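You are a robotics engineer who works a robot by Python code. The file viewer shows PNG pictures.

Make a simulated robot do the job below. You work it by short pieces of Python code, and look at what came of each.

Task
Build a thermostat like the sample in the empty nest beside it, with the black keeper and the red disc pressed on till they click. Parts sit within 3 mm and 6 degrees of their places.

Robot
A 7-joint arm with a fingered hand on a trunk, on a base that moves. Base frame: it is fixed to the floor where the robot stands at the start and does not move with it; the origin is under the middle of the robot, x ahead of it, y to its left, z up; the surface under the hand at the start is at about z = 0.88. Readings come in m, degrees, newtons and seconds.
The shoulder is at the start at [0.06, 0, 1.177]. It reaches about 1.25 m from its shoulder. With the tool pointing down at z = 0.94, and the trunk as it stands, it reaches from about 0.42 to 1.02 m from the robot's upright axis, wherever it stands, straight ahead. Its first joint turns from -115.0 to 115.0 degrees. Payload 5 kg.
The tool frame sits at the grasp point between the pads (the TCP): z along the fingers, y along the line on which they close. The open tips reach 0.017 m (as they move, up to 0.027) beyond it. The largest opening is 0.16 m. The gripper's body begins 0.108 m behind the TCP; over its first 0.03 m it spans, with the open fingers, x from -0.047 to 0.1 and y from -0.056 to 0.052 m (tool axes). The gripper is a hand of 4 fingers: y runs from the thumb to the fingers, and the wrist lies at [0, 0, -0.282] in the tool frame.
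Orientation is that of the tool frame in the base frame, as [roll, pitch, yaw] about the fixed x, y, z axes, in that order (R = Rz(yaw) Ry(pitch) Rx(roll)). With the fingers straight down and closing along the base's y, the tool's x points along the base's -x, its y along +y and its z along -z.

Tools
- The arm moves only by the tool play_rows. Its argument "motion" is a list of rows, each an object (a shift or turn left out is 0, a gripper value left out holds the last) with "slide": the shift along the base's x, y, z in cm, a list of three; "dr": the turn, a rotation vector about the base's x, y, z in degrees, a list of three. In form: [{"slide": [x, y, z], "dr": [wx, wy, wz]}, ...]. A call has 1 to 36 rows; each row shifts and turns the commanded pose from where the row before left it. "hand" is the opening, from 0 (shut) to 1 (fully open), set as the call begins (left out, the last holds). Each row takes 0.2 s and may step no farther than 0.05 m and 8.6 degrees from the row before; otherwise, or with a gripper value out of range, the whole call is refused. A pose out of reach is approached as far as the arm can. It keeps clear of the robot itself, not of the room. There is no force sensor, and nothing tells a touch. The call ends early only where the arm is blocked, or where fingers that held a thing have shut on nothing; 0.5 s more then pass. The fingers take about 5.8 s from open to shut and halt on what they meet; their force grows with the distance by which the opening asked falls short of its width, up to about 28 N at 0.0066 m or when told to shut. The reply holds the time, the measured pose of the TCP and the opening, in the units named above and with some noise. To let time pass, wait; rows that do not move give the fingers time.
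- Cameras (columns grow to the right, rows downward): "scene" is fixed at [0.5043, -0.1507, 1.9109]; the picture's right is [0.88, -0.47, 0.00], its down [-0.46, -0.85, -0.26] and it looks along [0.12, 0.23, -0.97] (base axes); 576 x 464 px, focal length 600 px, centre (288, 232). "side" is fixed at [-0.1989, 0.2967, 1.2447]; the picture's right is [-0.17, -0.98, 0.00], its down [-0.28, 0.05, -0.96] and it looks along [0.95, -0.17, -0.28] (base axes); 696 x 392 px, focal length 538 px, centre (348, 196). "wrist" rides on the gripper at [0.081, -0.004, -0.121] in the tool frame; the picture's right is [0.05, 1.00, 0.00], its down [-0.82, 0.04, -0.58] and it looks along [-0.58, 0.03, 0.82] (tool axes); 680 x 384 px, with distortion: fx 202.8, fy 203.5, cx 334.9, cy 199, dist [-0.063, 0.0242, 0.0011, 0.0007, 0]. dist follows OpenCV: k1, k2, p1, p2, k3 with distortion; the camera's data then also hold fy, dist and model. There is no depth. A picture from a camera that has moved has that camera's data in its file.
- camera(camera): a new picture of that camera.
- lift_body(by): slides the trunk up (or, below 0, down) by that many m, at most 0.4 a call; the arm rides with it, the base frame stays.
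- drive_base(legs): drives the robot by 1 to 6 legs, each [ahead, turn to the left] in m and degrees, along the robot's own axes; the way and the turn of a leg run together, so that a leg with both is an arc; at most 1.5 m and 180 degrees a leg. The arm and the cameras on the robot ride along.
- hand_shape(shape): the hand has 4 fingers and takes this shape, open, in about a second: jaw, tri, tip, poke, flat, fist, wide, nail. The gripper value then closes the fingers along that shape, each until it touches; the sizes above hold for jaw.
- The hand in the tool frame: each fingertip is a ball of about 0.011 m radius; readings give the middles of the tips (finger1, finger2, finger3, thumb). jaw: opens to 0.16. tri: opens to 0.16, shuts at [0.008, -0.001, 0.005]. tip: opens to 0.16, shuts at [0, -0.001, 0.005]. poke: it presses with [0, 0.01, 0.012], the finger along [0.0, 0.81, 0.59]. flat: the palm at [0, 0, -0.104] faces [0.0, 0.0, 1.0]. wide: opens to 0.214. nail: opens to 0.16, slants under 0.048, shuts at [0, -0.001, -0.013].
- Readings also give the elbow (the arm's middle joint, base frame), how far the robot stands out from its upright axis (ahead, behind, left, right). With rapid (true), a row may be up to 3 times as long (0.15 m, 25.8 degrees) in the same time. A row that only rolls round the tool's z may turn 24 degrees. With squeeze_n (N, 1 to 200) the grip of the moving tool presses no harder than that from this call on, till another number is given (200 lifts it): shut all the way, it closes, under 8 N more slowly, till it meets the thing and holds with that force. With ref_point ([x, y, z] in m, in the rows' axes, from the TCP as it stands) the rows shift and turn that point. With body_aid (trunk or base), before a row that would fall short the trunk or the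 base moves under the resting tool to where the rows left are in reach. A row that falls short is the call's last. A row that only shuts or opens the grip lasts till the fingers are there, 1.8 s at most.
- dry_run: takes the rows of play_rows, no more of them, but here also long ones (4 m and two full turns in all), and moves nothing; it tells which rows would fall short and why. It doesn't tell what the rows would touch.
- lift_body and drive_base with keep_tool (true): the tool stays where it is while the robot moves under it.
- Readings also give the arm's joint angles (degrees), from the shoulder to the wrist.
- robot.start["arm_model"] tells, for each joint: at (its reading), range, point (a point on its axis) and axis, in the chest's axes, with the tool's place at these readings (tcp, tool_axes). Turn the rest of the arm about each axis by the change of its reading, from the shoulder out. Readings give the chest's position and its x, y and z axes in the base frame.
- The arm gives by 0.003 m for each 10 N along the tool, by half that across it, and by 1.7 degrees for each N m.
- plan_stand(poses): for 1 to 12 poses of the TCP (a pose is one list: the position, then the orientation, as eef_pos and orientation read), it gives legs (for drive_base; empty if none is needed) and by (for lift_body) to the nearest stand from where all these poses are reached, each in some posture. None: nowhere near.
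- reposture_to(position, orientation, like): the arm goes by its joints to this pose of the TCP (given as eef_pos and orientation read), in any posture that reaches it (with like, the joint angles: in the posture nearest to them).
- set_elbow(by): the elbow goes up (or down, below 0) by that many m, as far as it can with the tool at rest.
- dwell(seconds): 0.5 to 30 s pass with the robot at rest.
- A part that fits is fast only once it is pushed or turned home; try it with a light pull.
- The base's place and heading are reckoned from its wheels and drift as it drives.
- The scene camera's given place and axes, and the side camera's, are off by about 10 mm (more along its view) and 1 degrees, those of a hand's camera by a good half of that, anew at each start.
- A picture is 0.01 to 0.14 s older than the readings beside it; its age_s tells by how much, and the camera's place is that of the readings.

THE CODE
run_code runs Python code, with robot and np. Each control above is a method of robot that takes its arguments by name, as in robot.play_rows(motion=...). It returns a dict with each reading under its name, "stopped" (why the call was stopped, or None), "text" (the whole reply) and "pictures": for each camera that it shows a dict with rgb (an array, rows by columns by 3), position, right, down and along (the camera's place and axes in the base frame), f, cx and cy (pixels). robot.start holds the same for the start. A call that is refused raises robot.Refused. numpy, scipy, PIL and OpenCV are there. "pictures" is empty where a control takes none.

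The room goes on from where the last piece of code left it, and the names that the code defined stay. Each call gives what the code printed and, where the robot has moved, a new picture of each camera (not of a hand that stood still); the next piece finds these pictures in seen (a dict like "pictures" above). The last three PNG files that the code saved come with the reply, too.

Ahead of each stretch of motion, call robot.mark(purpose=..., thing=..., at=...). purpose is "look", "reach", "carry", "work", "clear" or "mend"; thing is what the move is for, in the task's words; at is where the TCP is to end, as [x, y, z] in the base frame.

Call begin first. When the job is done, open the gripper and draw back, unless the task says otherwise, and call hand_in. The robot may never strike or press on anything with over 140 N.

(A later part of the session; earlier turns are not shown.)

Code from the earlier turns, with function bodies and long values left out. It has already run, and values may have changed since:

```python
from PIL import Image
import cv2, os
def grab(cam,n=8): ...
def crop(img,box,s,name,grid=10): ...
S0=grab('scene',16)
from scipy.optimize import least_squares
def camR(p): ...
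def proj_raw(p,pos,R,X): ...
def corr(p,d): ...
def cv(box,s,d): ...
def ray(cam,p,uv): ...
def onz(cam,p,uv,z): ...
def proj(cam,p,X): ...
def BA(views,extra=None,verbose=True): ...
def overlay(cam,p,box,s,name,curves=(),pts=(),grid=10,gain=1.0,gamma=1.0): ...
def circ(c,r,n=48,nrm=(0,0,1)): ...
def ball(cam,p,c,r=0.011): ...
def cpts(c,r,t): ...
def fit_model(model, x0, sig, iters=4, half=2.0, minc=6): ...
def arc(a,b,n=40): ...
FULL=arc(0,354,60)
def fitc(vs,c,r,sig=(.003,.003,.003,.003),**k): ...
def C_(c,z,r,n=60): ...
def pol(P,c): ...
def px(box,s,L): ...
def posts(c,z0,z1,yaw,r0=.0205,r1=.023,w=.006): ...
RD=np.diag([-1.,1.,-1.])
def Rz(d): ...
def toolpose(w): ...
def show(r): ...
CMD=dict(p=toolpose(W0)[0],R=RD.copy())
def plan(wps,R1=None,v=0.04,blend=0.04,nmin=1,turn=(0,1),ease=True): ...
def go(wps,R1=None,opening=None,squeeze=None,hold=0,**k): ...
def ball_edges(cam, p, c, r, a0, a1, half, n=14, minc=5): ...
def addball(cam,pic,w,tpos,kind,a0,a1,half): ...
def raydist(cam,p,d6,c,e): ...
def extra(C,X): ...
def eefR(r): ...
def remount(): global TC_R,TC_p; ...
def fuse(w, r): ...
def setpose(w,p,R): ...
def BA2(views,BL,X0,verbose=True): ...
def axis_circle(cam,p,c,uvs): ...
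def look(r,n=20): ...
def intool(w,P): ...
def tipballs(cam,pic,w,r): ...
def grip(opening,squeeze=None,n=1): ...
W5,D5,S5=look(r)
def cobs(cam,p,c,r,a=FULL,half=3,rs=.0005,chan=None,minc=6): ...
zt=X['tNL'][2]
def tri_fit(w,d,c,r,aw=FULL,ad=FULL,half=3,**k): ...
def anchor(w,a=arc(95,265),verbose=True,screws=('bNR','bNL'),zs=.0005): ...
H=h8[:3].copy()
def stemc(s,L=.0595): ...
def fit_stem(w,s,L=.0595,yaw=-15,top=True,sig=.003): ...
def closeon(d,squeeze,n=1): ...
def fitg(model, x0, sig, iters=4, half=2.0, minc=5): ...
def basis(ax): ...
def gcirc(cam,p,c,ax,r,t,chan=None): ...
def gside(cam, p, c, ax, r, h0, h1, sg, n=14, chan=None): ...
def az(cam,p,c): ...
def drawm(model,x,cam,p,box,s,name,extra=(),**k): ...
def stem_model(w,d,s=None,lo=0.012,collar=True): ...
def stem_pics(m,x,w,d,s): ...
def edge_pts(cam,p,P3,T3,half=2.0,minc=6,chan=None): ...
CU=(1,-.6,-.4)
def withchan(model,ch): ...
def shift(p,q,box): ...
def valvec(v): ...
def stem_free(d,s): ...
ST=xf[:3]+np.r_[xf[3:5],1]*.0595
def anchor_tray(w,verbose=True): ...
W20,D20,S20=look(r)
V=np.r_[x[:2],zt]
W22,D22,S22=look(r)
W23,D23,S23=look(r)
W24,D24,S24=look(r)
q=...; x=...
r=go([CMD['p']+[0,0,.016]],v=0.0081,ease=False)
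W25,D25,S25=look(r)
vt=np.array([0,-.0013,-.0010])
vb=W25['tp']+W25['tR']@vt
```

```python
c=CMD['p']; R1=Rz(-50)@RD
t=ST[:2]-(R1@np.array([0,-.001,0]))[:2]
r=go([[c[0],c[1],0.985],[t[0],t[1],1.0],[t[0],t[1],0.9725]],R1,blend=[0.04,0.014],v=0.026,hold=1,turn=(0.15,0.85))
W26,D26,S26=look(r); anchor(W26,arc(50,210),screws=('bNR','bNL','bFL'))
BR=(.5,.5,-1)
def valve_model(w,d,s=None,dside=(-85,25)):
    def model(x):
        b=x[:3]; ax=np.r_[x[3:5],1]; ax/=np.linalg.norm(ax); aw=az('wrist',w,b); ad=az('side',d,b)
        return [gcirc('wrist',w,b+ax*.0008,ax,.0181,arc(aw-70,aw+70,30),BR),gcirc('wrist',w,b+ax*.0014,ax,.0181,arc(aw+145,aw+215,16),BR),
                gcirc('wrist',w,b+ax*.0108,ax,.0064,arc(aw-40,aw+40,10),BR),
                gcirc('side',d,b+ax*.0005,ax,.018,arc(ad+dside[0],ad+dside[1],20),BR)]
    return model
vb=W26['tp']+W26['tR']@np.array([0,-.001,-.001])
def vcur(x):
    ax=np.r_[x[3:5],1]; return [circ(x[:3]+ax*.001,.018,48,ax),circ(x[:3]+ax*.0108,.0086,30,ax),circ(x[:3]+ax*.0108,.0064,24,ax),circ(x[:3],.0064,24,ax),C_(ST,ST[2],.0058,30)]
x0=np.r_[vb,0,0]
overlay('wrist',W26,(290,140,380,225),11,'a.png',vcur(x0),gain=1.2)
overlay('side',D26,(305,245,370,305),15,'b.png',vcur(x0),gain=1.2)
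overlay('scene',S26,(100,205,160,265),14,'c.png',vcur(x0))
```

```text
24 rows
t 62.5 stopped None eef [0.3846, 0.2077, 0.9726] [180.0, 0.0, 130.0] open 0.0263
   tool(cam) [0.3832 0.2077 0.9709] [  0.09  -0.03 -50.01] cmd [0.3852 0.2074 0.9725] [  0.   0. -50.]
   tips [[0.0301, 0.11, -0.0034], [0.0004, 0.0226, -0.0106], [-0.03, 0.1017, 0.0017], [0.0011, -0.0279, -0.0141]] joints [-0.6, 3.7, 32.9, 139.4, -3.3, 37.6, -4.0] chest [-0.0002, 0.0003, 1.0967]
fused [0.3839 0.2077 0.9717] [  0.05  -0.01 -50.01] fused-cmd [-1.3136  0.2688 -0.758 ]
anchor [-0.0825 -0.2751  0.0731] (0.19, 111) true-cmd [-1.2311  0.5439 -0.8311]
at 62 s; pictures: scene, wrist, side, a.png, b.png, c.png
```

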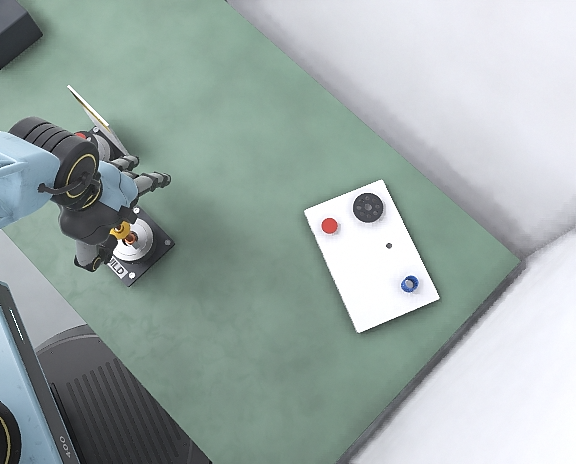

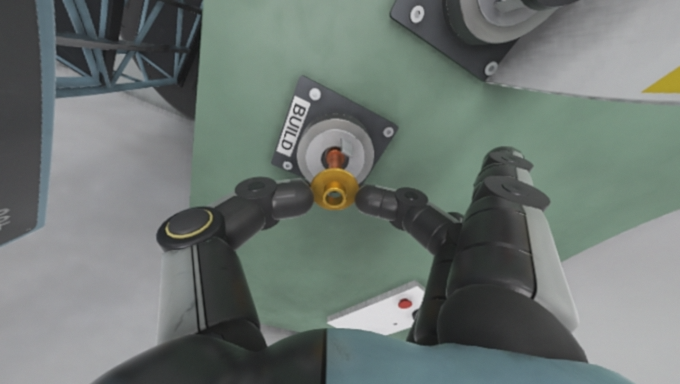

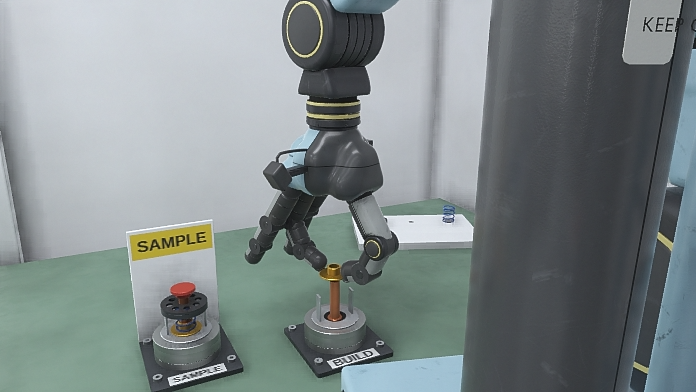

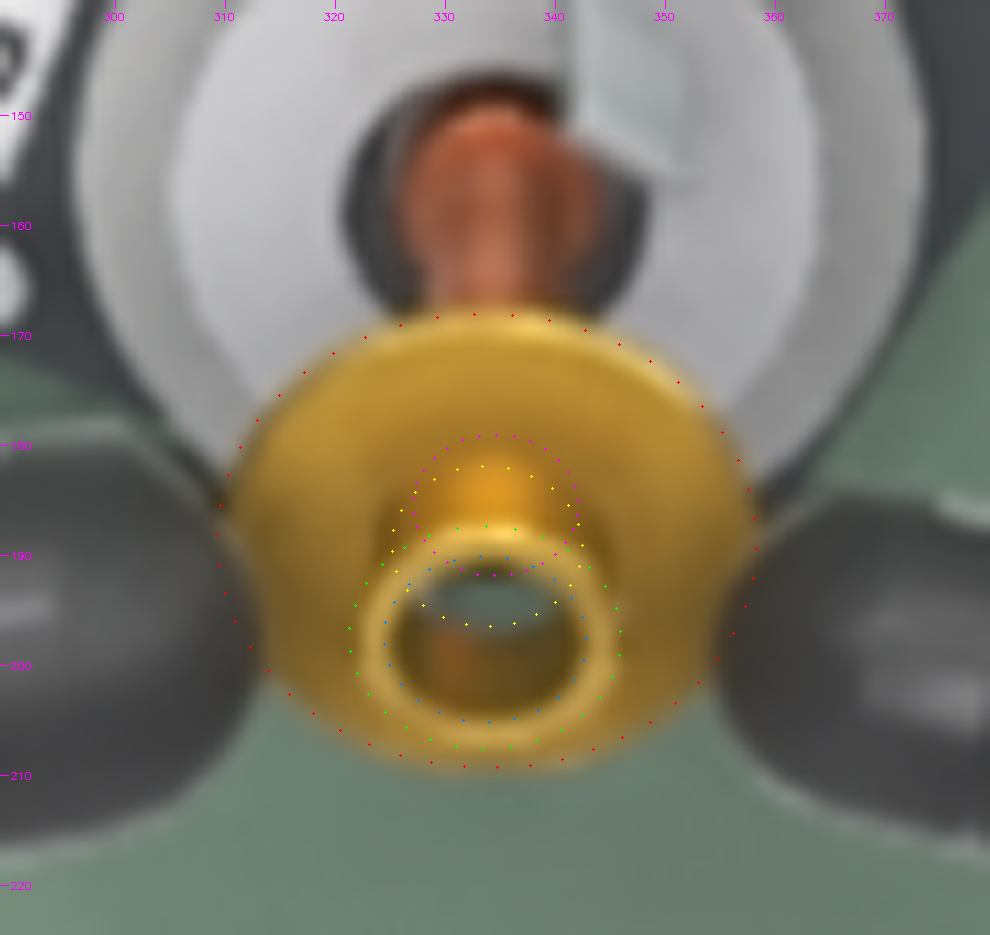

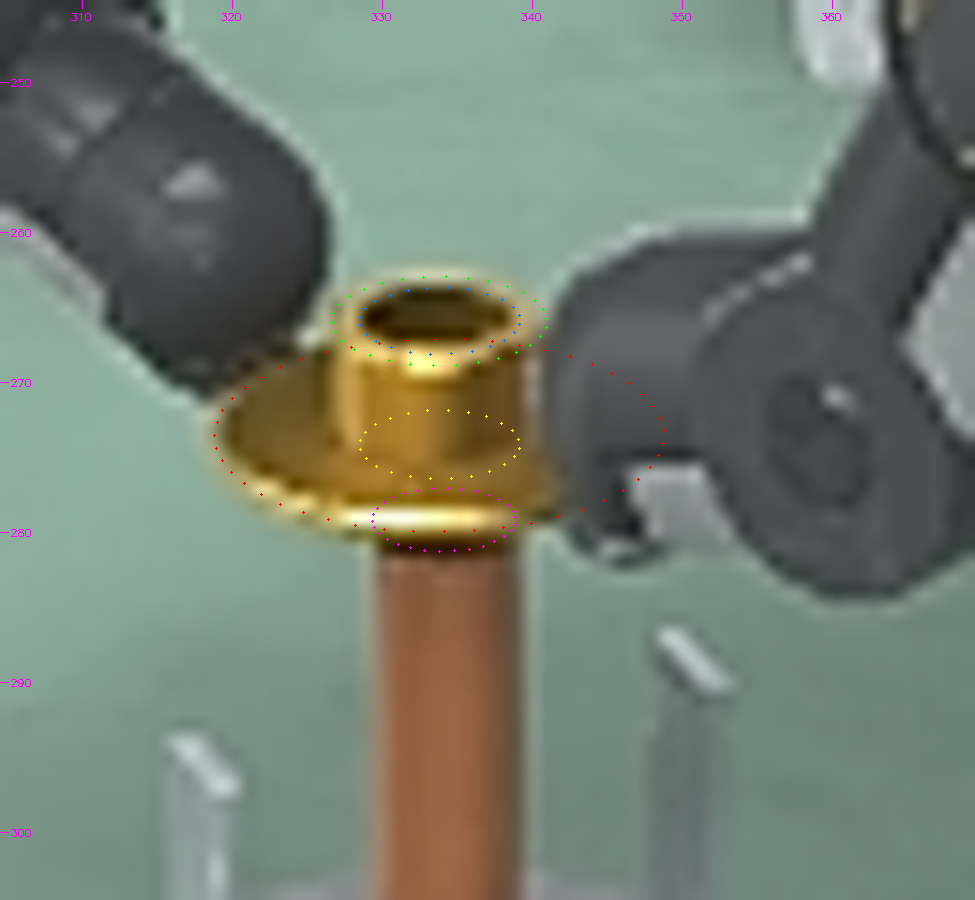

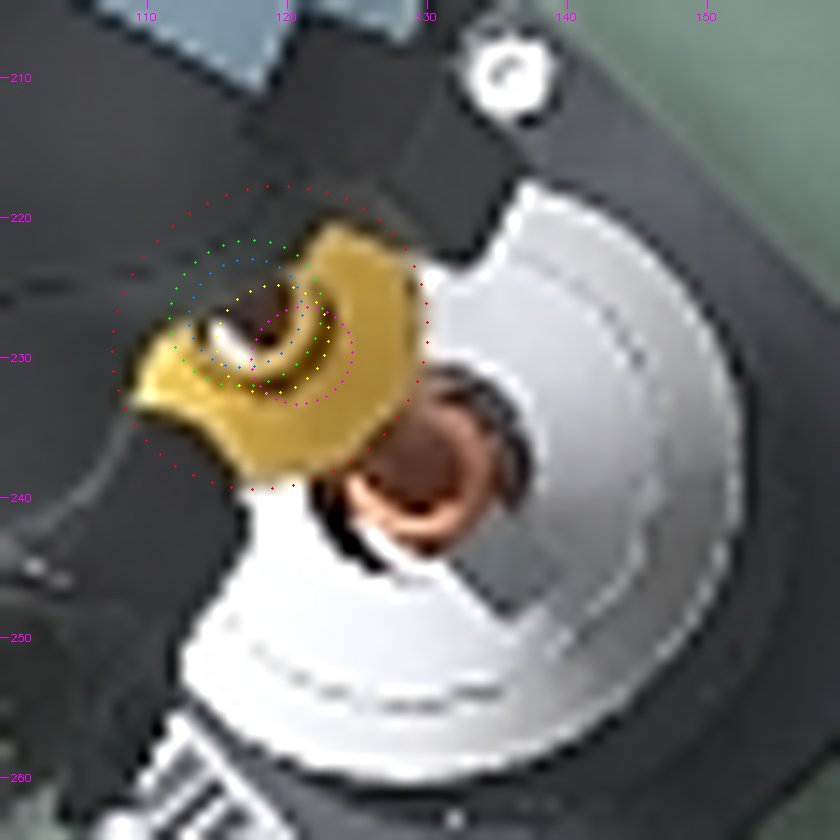

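```python
def valve_model(w,d,dside=(-85,20),hub=True):
    def model(x):
        b=x[:3]; ax=np.r_[x[3:5],1]; ax/=np.linalg.norm(ax); aw=az('wrist',w,b); ad=az('side',d,b)
        m=[gcirc('wrist',w,b+ax*.0008,ax,x[5],arc(aw-70,aw+70,30),BR),gcirc('wrist',w,b+ax*.0014,ax,x[5],arc(aw+145,aw+215,16),BR),
           gcirc('side',d,b+ax*.0004,ax,x[5],arc(ad+dside[0],ad+dside[1],20),BR)]
        if hub: m+=[gcirc('wrist',w,b+ax*x[7],ax,x[6],FULL[::2]),gcirc('side',d,b+ax*x[7],ax,x[6],FULL[::2])]
        return m
    return model
def fit_valve(w,d,x0,**k):
    m=valve_model(w,d,**k); x,per=fitg(m,x0,[.002,.002,.002,.05,.05,.0002,.0003,.0002])
    print(x,per,'\n off stem top',(x[:3]-ST)*1000,'tilt',np.degrees(x[3:5]),'in tool',intool(w,x[:3])*1000); return x
xv=fit_valve(W26,D26,np.r_[vb,0,0,.0181,.0062,.0108])
off=xv[:3]-ST
r=go([CMD['p']+[-off[0]*.8,-off[1]*.8,-(off[2]-.002)]],v=0.003,hold=1)
W27,D27,S27=look(r); anchor(W27,arc(50,210),screws=('bNR','bNL','bFL'))
xv2=fit_valve(W27,D27,np.r_[W27['tp']+W27['tR']@intool(W26,xv[:3]),xv[3:]])
def vpics(x,w,d):
    a=overlay('wrist',w,(300,145,370,220),11,None,vcur(x),gain=1.2)
    v=int(proj('side',d,x[:3])[0,1]); b=overlay('side',d,(305,v-35,365,v+40),11,None,vcur(x),gain=1.2)
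    Image.fromarray(np.hstack([a,b])).save('a.png')
vpics(xv2,W27,D27)
```

```text
[ 0.3833  0.2075  0.9727 -0.008   0.0177  0.0178  0.0061  0.0112] [(-0.02, 30), (0.04, 16), (-0.01, 20), (0.09, 30), (-0.1, 30)] 
 off stem top [-1.1667  0.716   7.2729] tilt [-0.4609  1.0115] in tool [ 0.0905 -0.8392 -1.0468]
4 rows
t 63.3 stopped None eef [0.3859, 0.2073, 0.9675] [180.0, 0.0, 130.0] open 0.0263
   tool(cam) [0.3849 0.2084 0.9684] [  0.05  -0.03 -50.  ] cmd [0.3862 0.2068 0.9672] [  0.   0. -50.]
   tips [[0.0301, 0.11, -0.0034], [0.0004, 0.0226, -0.0106], [-0.03, 0.1017, 0.0017], [0.0011, -0.0279, -0.0141]] joints [-0.7, 4.3, 32.8, 139.5, -3.9, 36.9, -3.5] chest [-0.0004, 0.0002, 1.0967]
fused [0.3854 0.2078 0.968 ] [  0.02  -0.01 -50.  ] fused-cmd [-0.7585  1.0027  0.7286]
anchor [-0.2427  0.3111  0.7347] (0.18, 110) true-cmd [-0.5159  0.6915 -0.0061]
[ 0.3849  0.2071  0.9685 -0.0069  0.0109  0.0178  0.0061  0.0112] [(0.05, 30), (0.0, 16), (-0.1, 20), (-0.0, 30), (-0.1, 30)] 
 off stem top [0.3861 0.379  3.0582] tilt [-0.3963  0.622 ] in tool [ 0.2195 -0.8561 -1.2797]
at 63 s; pictures: scene, wrist, side, a.png
```

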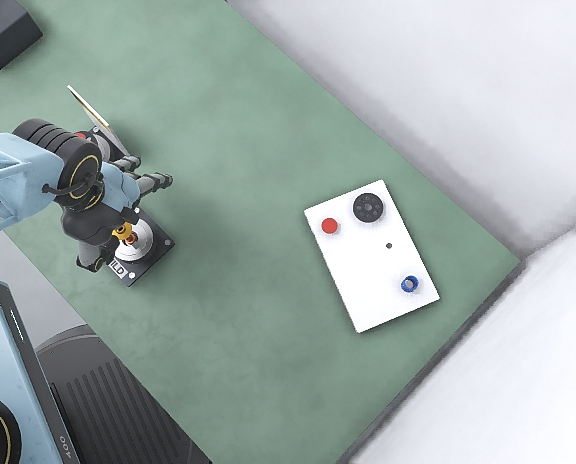

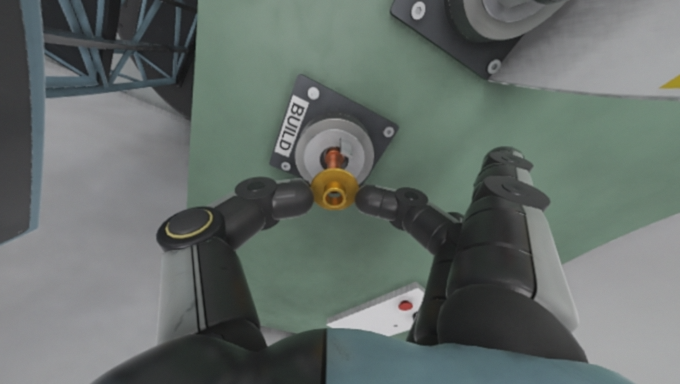

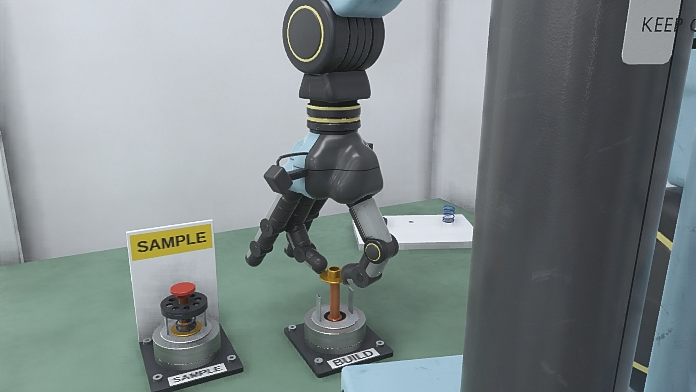

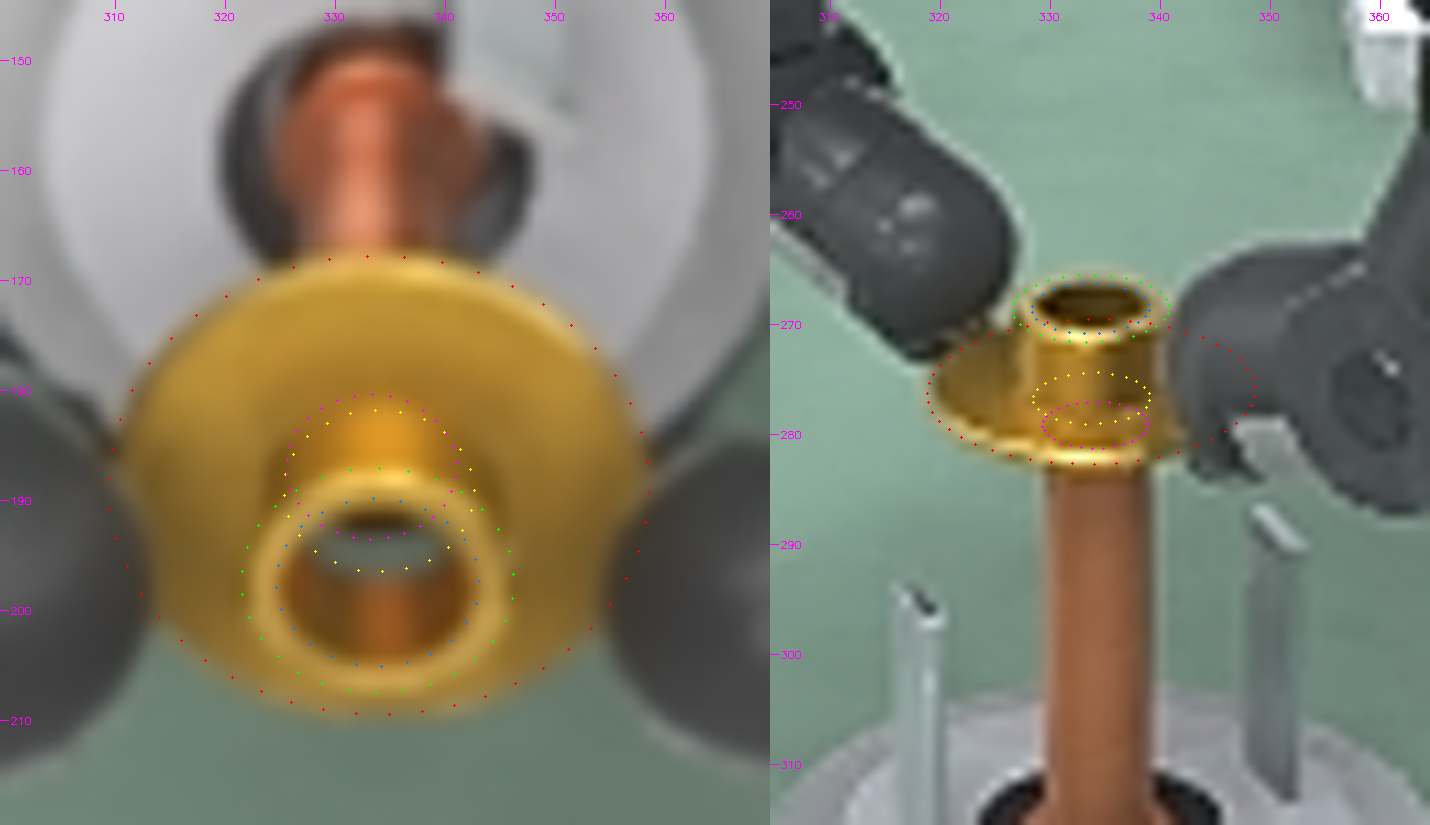

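```python
c=CMD['p']
r=go([c+[-.0002,-.00025,-.0008],c+[-.0002,-.00025,-.008]],v=0.0022,blend=.0002,hold=0)
W28,D28,S28=look(r); anchor(W28,arc(50,210),screws=('bNR','bNL','bFL'))
xv3=fit_valve(W28,D28,np.r_[W28['tp']+W28['tR']@intool(W27,xv2[:3]),xv2[3:]])
print(shift(W27,W28,(322,170,346,190)))
vpics(xv3,W28,D28)
```

```text
7 rows
t 64.8 stopped None eef [0.3852, 0.2067, 0.9598] [180.0, 0.0, 130.0] open 0.0263
   tool(cam) [0.3851 0.2079 0.9598] [  0.11  -0.03 -49.9 ] cmd [0.386  0.2066 0.9592] [  0.   0. -50.]
   tips [[0.0301, 0.11, -0.0034], [0.0004, 0.0226, -0.0106], [-0.03, 0.1017, 0.0017], [0.0011, -0.0279, -0.0141]] joints [-1.0, 5.2, 32.7, 139.9, -4.9, 35.7, -2.6] chest [-0.0003, 0.0003, 1.0967]
fused [0.3851 0.2073 0.9598] [  0.06  -0.01 -49.95] fused-cmd [-0.829   0.7143  0.5603]
anchor [ 0.0833 -0.092   0.1543] (0.28, 112) true-cmd [-0.9122  0.8063  0.406 ]
[ 0.3843  0.2069  0.9607 -0.01    0.0122  0.0178  0.0061  0.0113] [(0.07, 30), (0.02, 16), (-0.09, 20), (0.02, 30), (-0.1, 27)] 
 off stem top [-0.171   0.1517 -4.7595] tilt [-0.5752  0.6985] in tool [ 0.1248 -0.8847 -1.0503]
[-0.15  0.17]
at 65 s; pictures: scene, wrist, side, a.png
```

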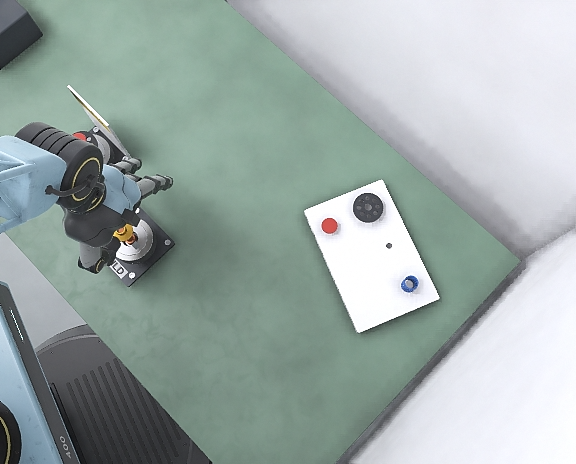

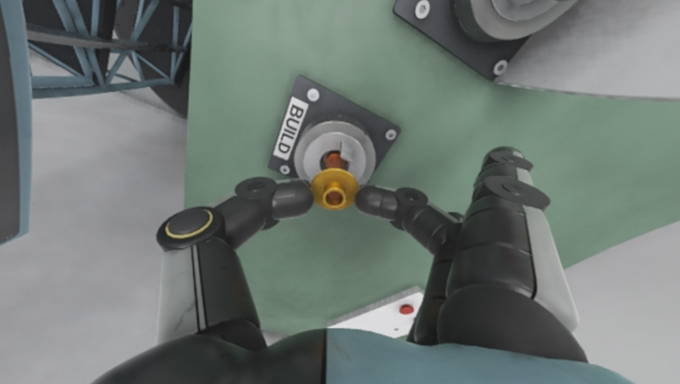

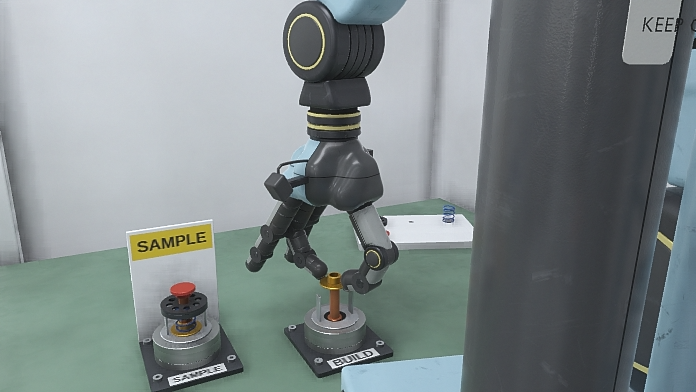

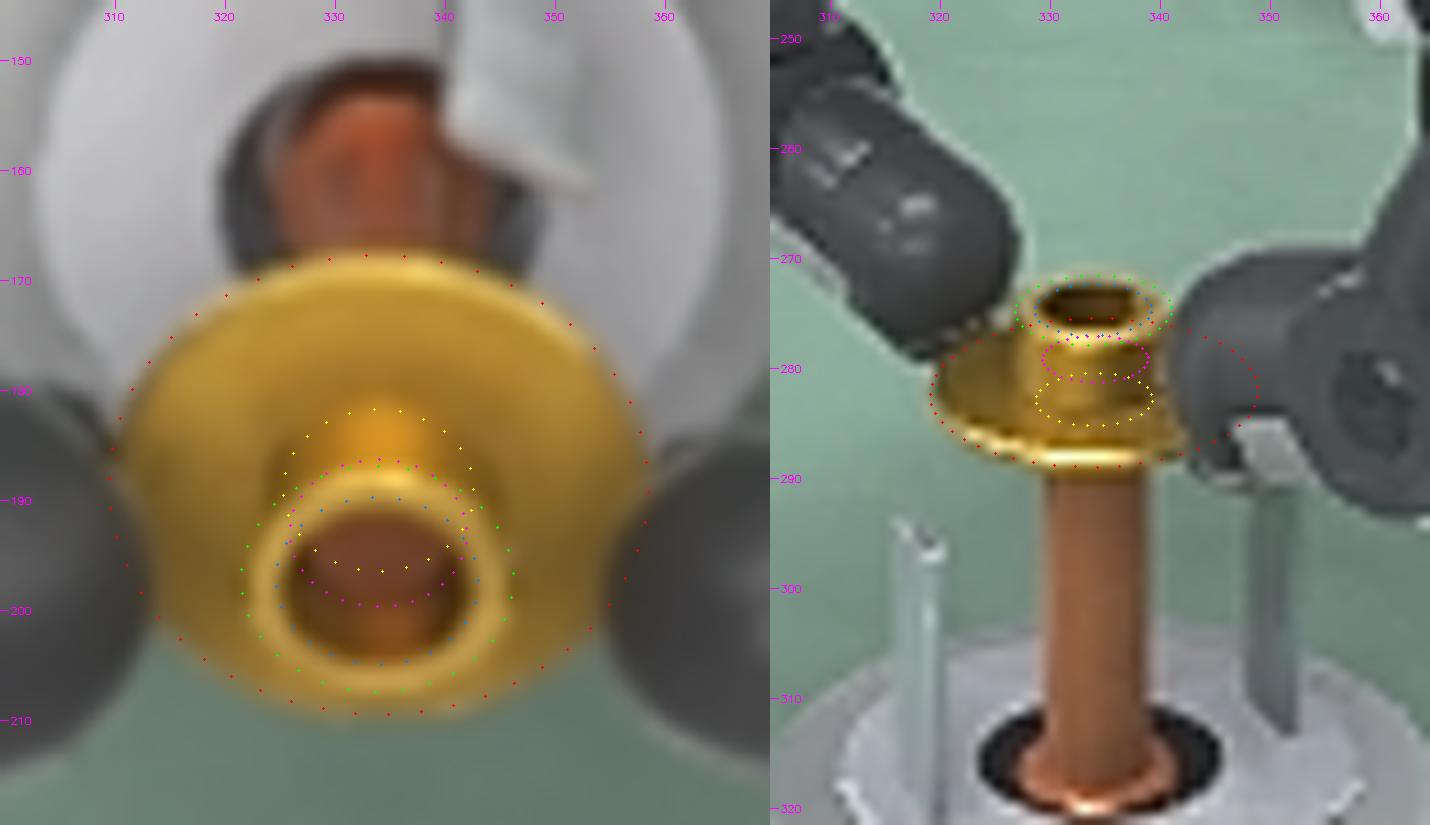

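```python
c=CMD['p']
r=go([c+[.0004,-.0005,-(xv3[2]-H[2]-.0006)]],v=0.005,hold=0)
W29,D29,S29=look(r); anchor(W29,arc(70,190),screws=('bNL','bFL'))
xv4=fit_valve(W29,D29,np.r_[W29['tp']+W29['tR']@intool(W28,xv3[:3]),xv3[3:]],hub=False,dside=(-60,10)); print((xv4[:3]-H)*1000)
vpics(xv4,W29,D29)
```

```text
13 rows
t 67.7 stopped None eef [0.386, 0.2064, 0.9166] [180.0, 0.0, 130.0] open 0.0263
   tool(cam) [0.3851 0.2057 0.9145] [  0.02   0.04 -49.98] cmd [0.3864 0.2061 0.9151] [  0.   0. -50.]
   tips [[0.0301, 0.11, -0.0034], [0.0004, 0.0226, -0.0106], [-0.03, 0.1017, 0.0017], [0.0011, -0.0279, -0.0141]] joints [-3.7, 11.1, 30.5, 141.7, -11.6, 29.2, 3.9] chest [-0.0002, 0.0002, 1.0967]
fused [0.3855 0.2061 0.9156] [  0.01   0.02 -49.99] fused-cmd [-0.8213 -0.0324  0.4867]
anchor [-0.3609 -0.2653  0.3905] (0.26, 84) true-cmd [-0.4604  0.233   0.0962]
[ 0.3849  0.2065  0.9174 -0.0245  0.0163  0.0176  0.0061  0.0113] [(0.0, 19), (-0.03, 7), (-0.0, 20)] 
 off stem top [  0.4092  -0.2339 -47.9991] tilt [-1.401   0.9366] in tool [ 0.8263 -0.6517 -2.2634]
[0.0953 0.5106 1.5044]
at 68 s; pictures: scene, wrist, side, a.png
```

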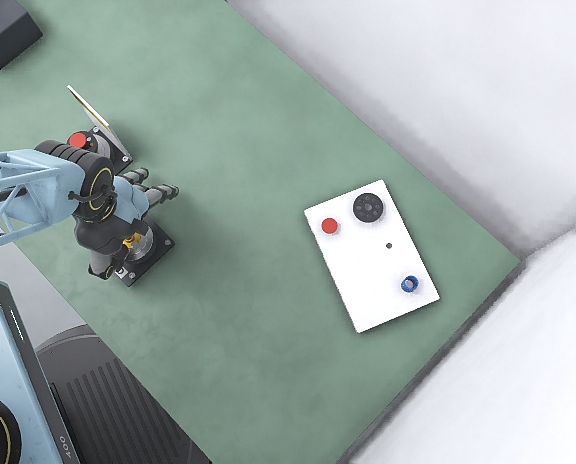

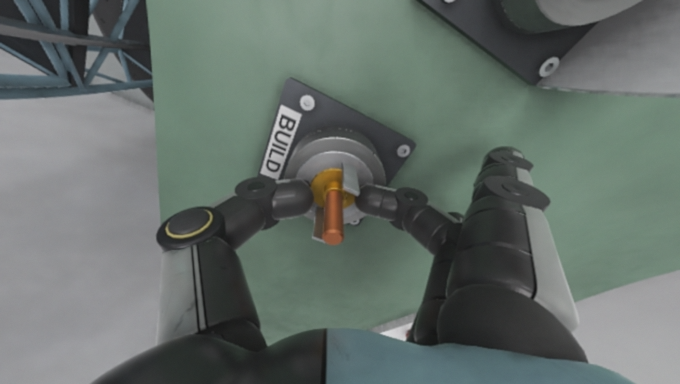

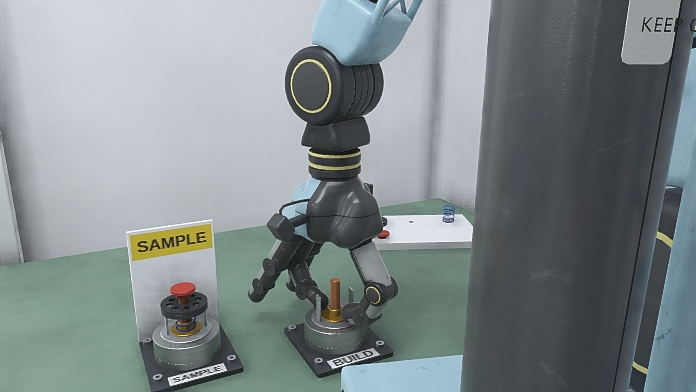

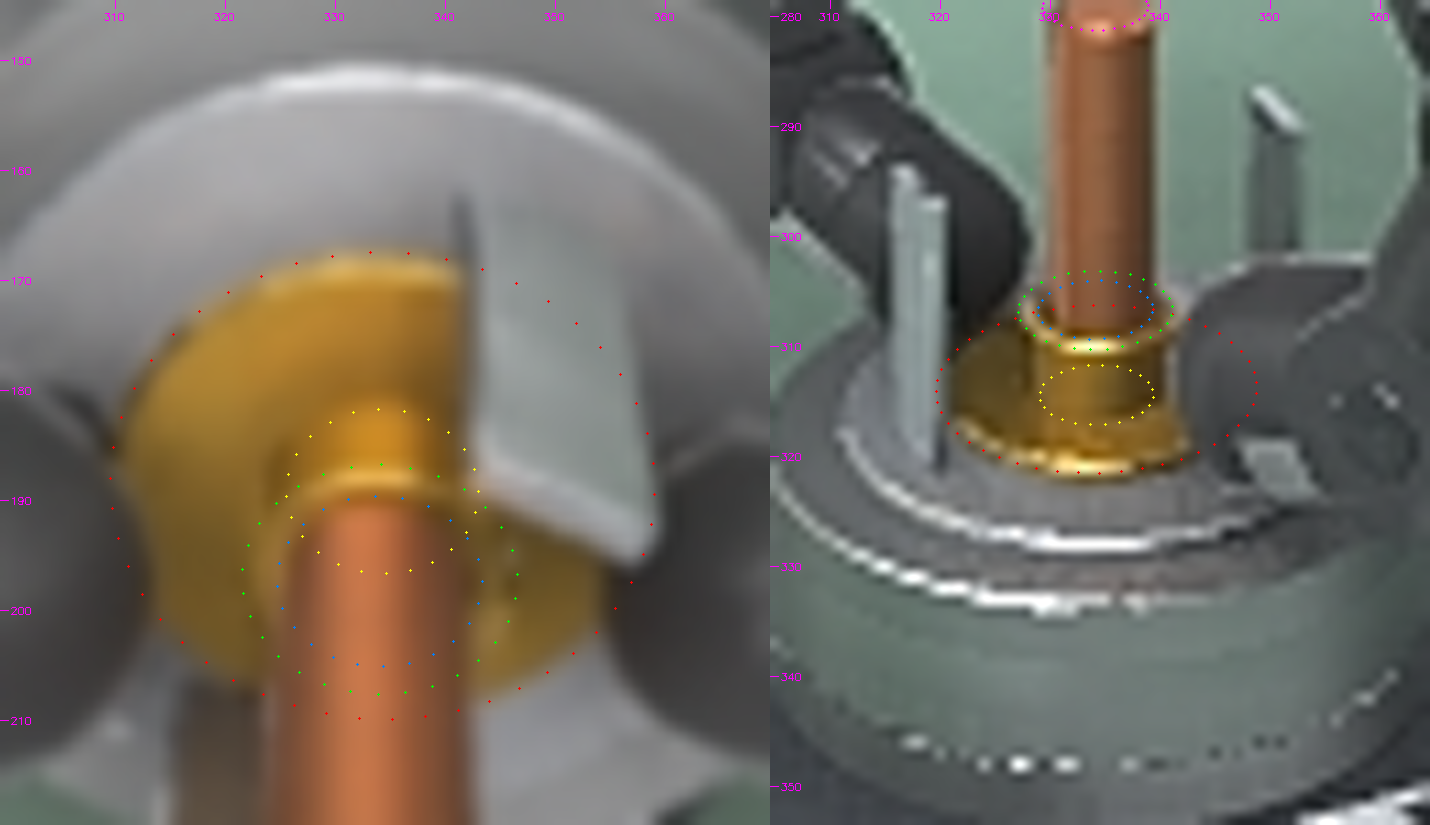

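```python
c=CMD['p'].copy()
robot.mark(purpose='clear',thing='brass valve of the thermostat',at=[c[0],c[1],0.99])
r=grip(0.038)
def bluemask(p):
    a=p['rgb'].astype(float); return (a[...,2]-a[...,0]>22)
sp0=onz('scene',S0,(409.5,283.3),zt+.014); print(sp0)
def hull_pts(cam,p,c):
    uv=proj(cam,p,np.r_[C_(c,zt,.019),C_(c,zt+.034,.019)]); M=np.zeros(p['rgb'].shape[:2],np.uint8); cv2.fillConvexPoly(M,cv2.convexHull(uv.astype(np.int32)),1)
    ys,xs_=np.nonzero(bluemask(p)&(M>0)); return np.c_[xs_,ys].astype(float)
dirs=np.c_[np.cos(FULL),np.sin(FULL)]
def fit_spring(vs,c,free_z=False,rh=None):
    obs=[(hull_pts(cam,p,c)@dirs.T).max(0) for cam,p in vs]
    def res(x):
        P=np.r_[C_(x,zt+.0005,x[2]),C_(x,zt+x[3],x[2])]
        return np.concatenate([(proj(cam,p,P)@dirs.T).max(0)-o for (cam,p),o in zip(vs,obs)]+([(x[2:]-rh)*1e4] if rh is not None else []))
    s=least_squares(res,[c[0],c[1],.012,.028],x_scale=.001,loss='soft_l1'); return s.x,s.fun.std()
xsp,e=fit_spring([('scene',S26),('side',D26),('wrist',W20),('wrist',W22),('wrist',W23),('wrist',W5)],sp0); print(xsp,e)
def spc(c,z): return [C_(c,z,xsp[2],36),C_(c,z+xsp[3],xsp[2],36)]
def around(cam,p,P,h,s,cur,**k):
    u,v=proj(cam,p,P)[0].astype(int); return overlay(cam,p,(u-h,v-h,u+h,v+h),s,None,cur,**k)
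P=[xsp[0],xsp[1],zt+.014]
Image.fromarray(np.hstack([around('wrist',W23,P,32,10,spc(xsp,zt),gain=1.3),around('side',D26,P,16,20,spc(xsp,zt))])).save('a.png')
```

```text
t 69.2 stopped None eef [0.386, 0.2064, 0.9167] [179.9, 0.0, 130.0] open 0.038
   tool(cam) [0.3851 0.2057 0.9148] [  0.03   0.01 -49.97] cmd [0.3864 0.2061 0.9151] [  0.   0. -50.]
   tips [[0.0296, 0.1204, -0.0114], [0.0002, 0.0302, -0.011], [-0.03, 0.1217, -0.0134], [-0.0004, -0.0318, -0.0143]] joints [-3.7, 11.1, 30.5, 141.7, -11.6, 29.2, 3.9] chest [-0.0003, 0.0002, 1.0967]
[ 0.7647 -0.0807  0.9066]
[ 0.7659 -0.0817  0.011   0.0292] 1.9159134963184563
at 69 s; pictures: scene, wrist, side, a.png
```

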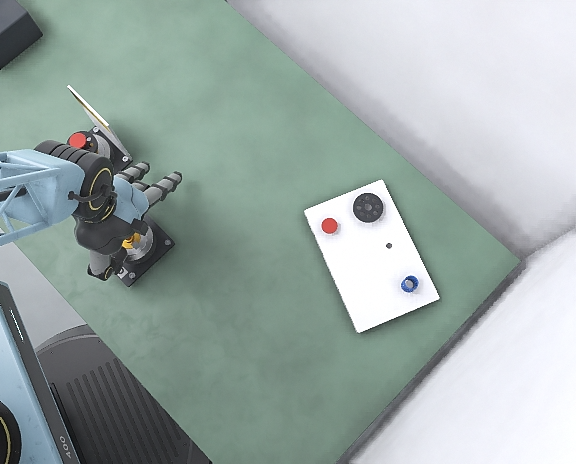

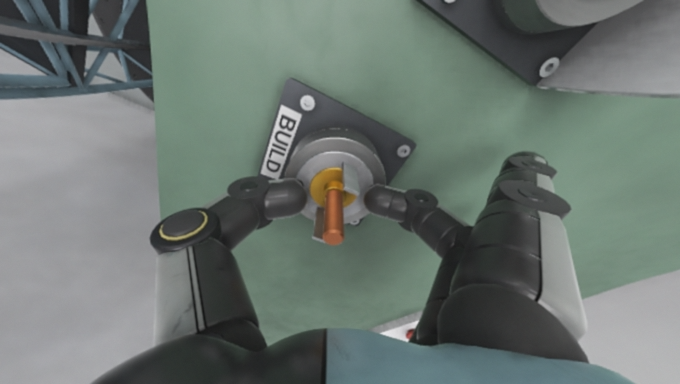

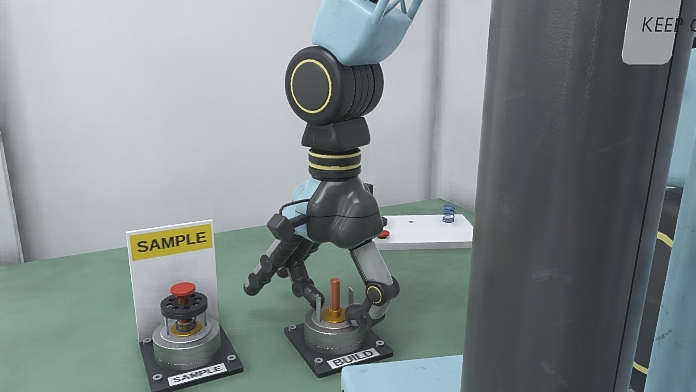

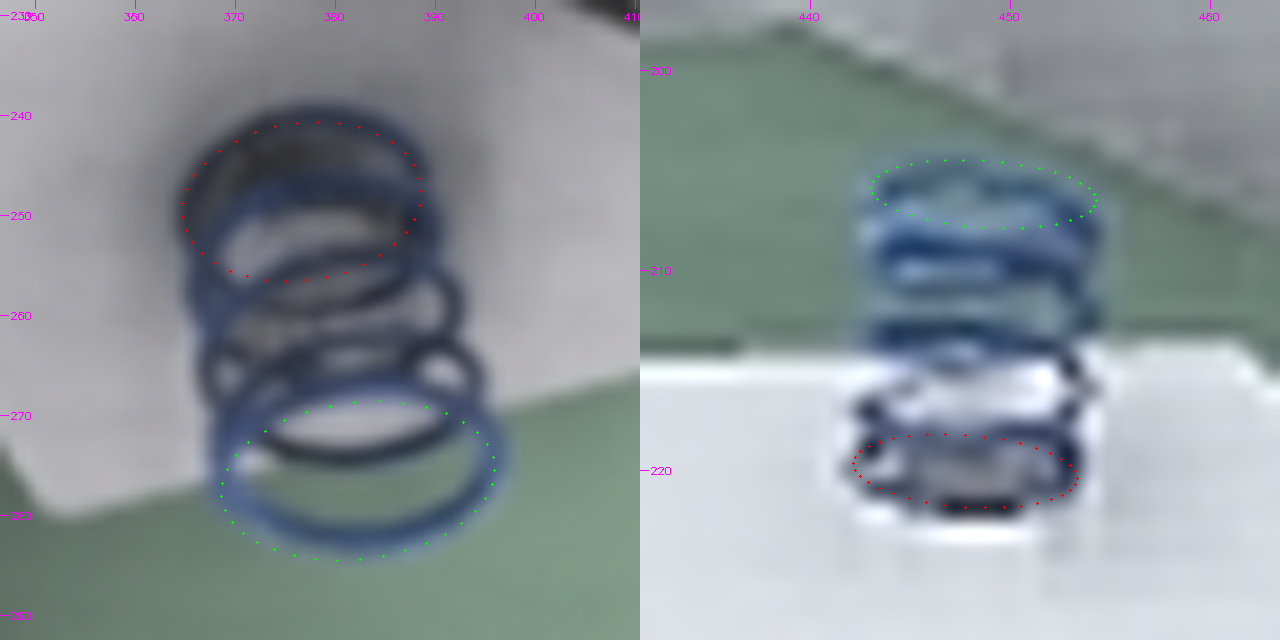

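```python
SP=np.array([.7648,-.0812,zt]); xsp=np.array([.7648,-.0812,.012,.0285])
robot.mark(purpose='reach',thing='blue spring of the thermostat',at=[SP[0],SP[1],zt+.006])
c=CMD['p'].copy()
r=go([[c[0],c[1],1.015],[SP[0],SP[1],0.99],[SP[0],SP[1],zt+.0055]],blend=[0.04,0.045],v=0.035,hold=1)
W30,D30,S30=look(r); anchor_tray(W30)
overlay('wrist',W30,(285,155,385,235),11,'a.png',spc(SP,zt)+tipballs('wrist',W30,W30,r),gain=1.3)
overlay('side',D30,(415,180,485,240),14,'b.png',spc(SP,zt)+tipballs('side',D30,W30,r),gain=1.2)
def stem_free(d,s,lo=.03):
    def model(x):
        b=x[:3]; ax=np.r_[x[3:5],1]; ax/=np.linalg.norm(ax); rs=x[5]; ad=az('side',d,b); a2=az('scene',s,b)
        return [gside('side',d,b,ax,rs,lo,.056,-1,chan=CU),gside('side',d,b,ax,rs,lo,.056,1,chan=CU),gcirc('side',d,b+ax*.0592,ax,rs-.0003,arc(ad+120,ad+240,12),CU),
                gcirc('scene',s,b+ax*.0592,ax,rs,arc(a2+110,a2+250,24),CU)]
    return model
m=stem_free(D30,S30); xf,per=fitg(m,np.r_[H+[0,0.0003,-.01],0,0,.0058],[.0003,.0005,.001,.03,.03,.0001]); ST=xf[:3]+np.r_[xf[3:5],1]*.0595
print(xf,per,'base',(xf[:3]-H)*1000,'top',(ST-H)*1000)
a=drawm(m,xf,'side',D30,(305,268,365,338),13,None); b=drawm(m,xf,'scene',S30,(100,205,160,275),13,None)
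Image.fromarray(np.hstack([a,b])).save('c.png')
```

```text
23 rows
t 74.3 stopped None eef [0.7646, -0.0827, 0.8959] [180.0, 0.0, 130.0] open 0.038
   tool(cam) [ 0.7651 -0.082   0.896 ] [  0.04  -0.01 -50.03] cmd [ 0.7648 -0.0812  0.8981] [  0.   0. -50.]
   tips [[0.0297, 0.1239, -0.0154], [0.0002, 0.0302, -0.011], [-0.0297, 0.1222, -0.0117], [-0.0004, -0.0318, -0.0143]] joints [18.5, 39.4, 16.7, 94.8, -14.2, 47.9, -35.8] chest [-0.0003, 0.0001, 1.0966]
fused [ 0.7648 -0.0824  0.8959] [  0.02  -0.   -50.01] fused-cmd [ 0.0286 -1.165  -2.1798]
tray anchor [-0.471  -0.0191 -0.0659] [(-0.0, 36), (0.0, 32), (-0.01, 16)] true [ 0.7653 -0.0823  0.896 ] true-cmd [ 0.4996 -1.1459 -2.1139]
[ 0.3847  0.2055  0.9059 -0.0024  0.0133  0.0059] [(0.05, 14), (0.02, 14), (0.01, 12), (0.1, 24)] base [ -0.0358  -0.5557 -10.0572] top [-0.1811  0.237  49.4428]
at 74 s; pictures: scene, wrist, side, a.png, b.png, c.png
```

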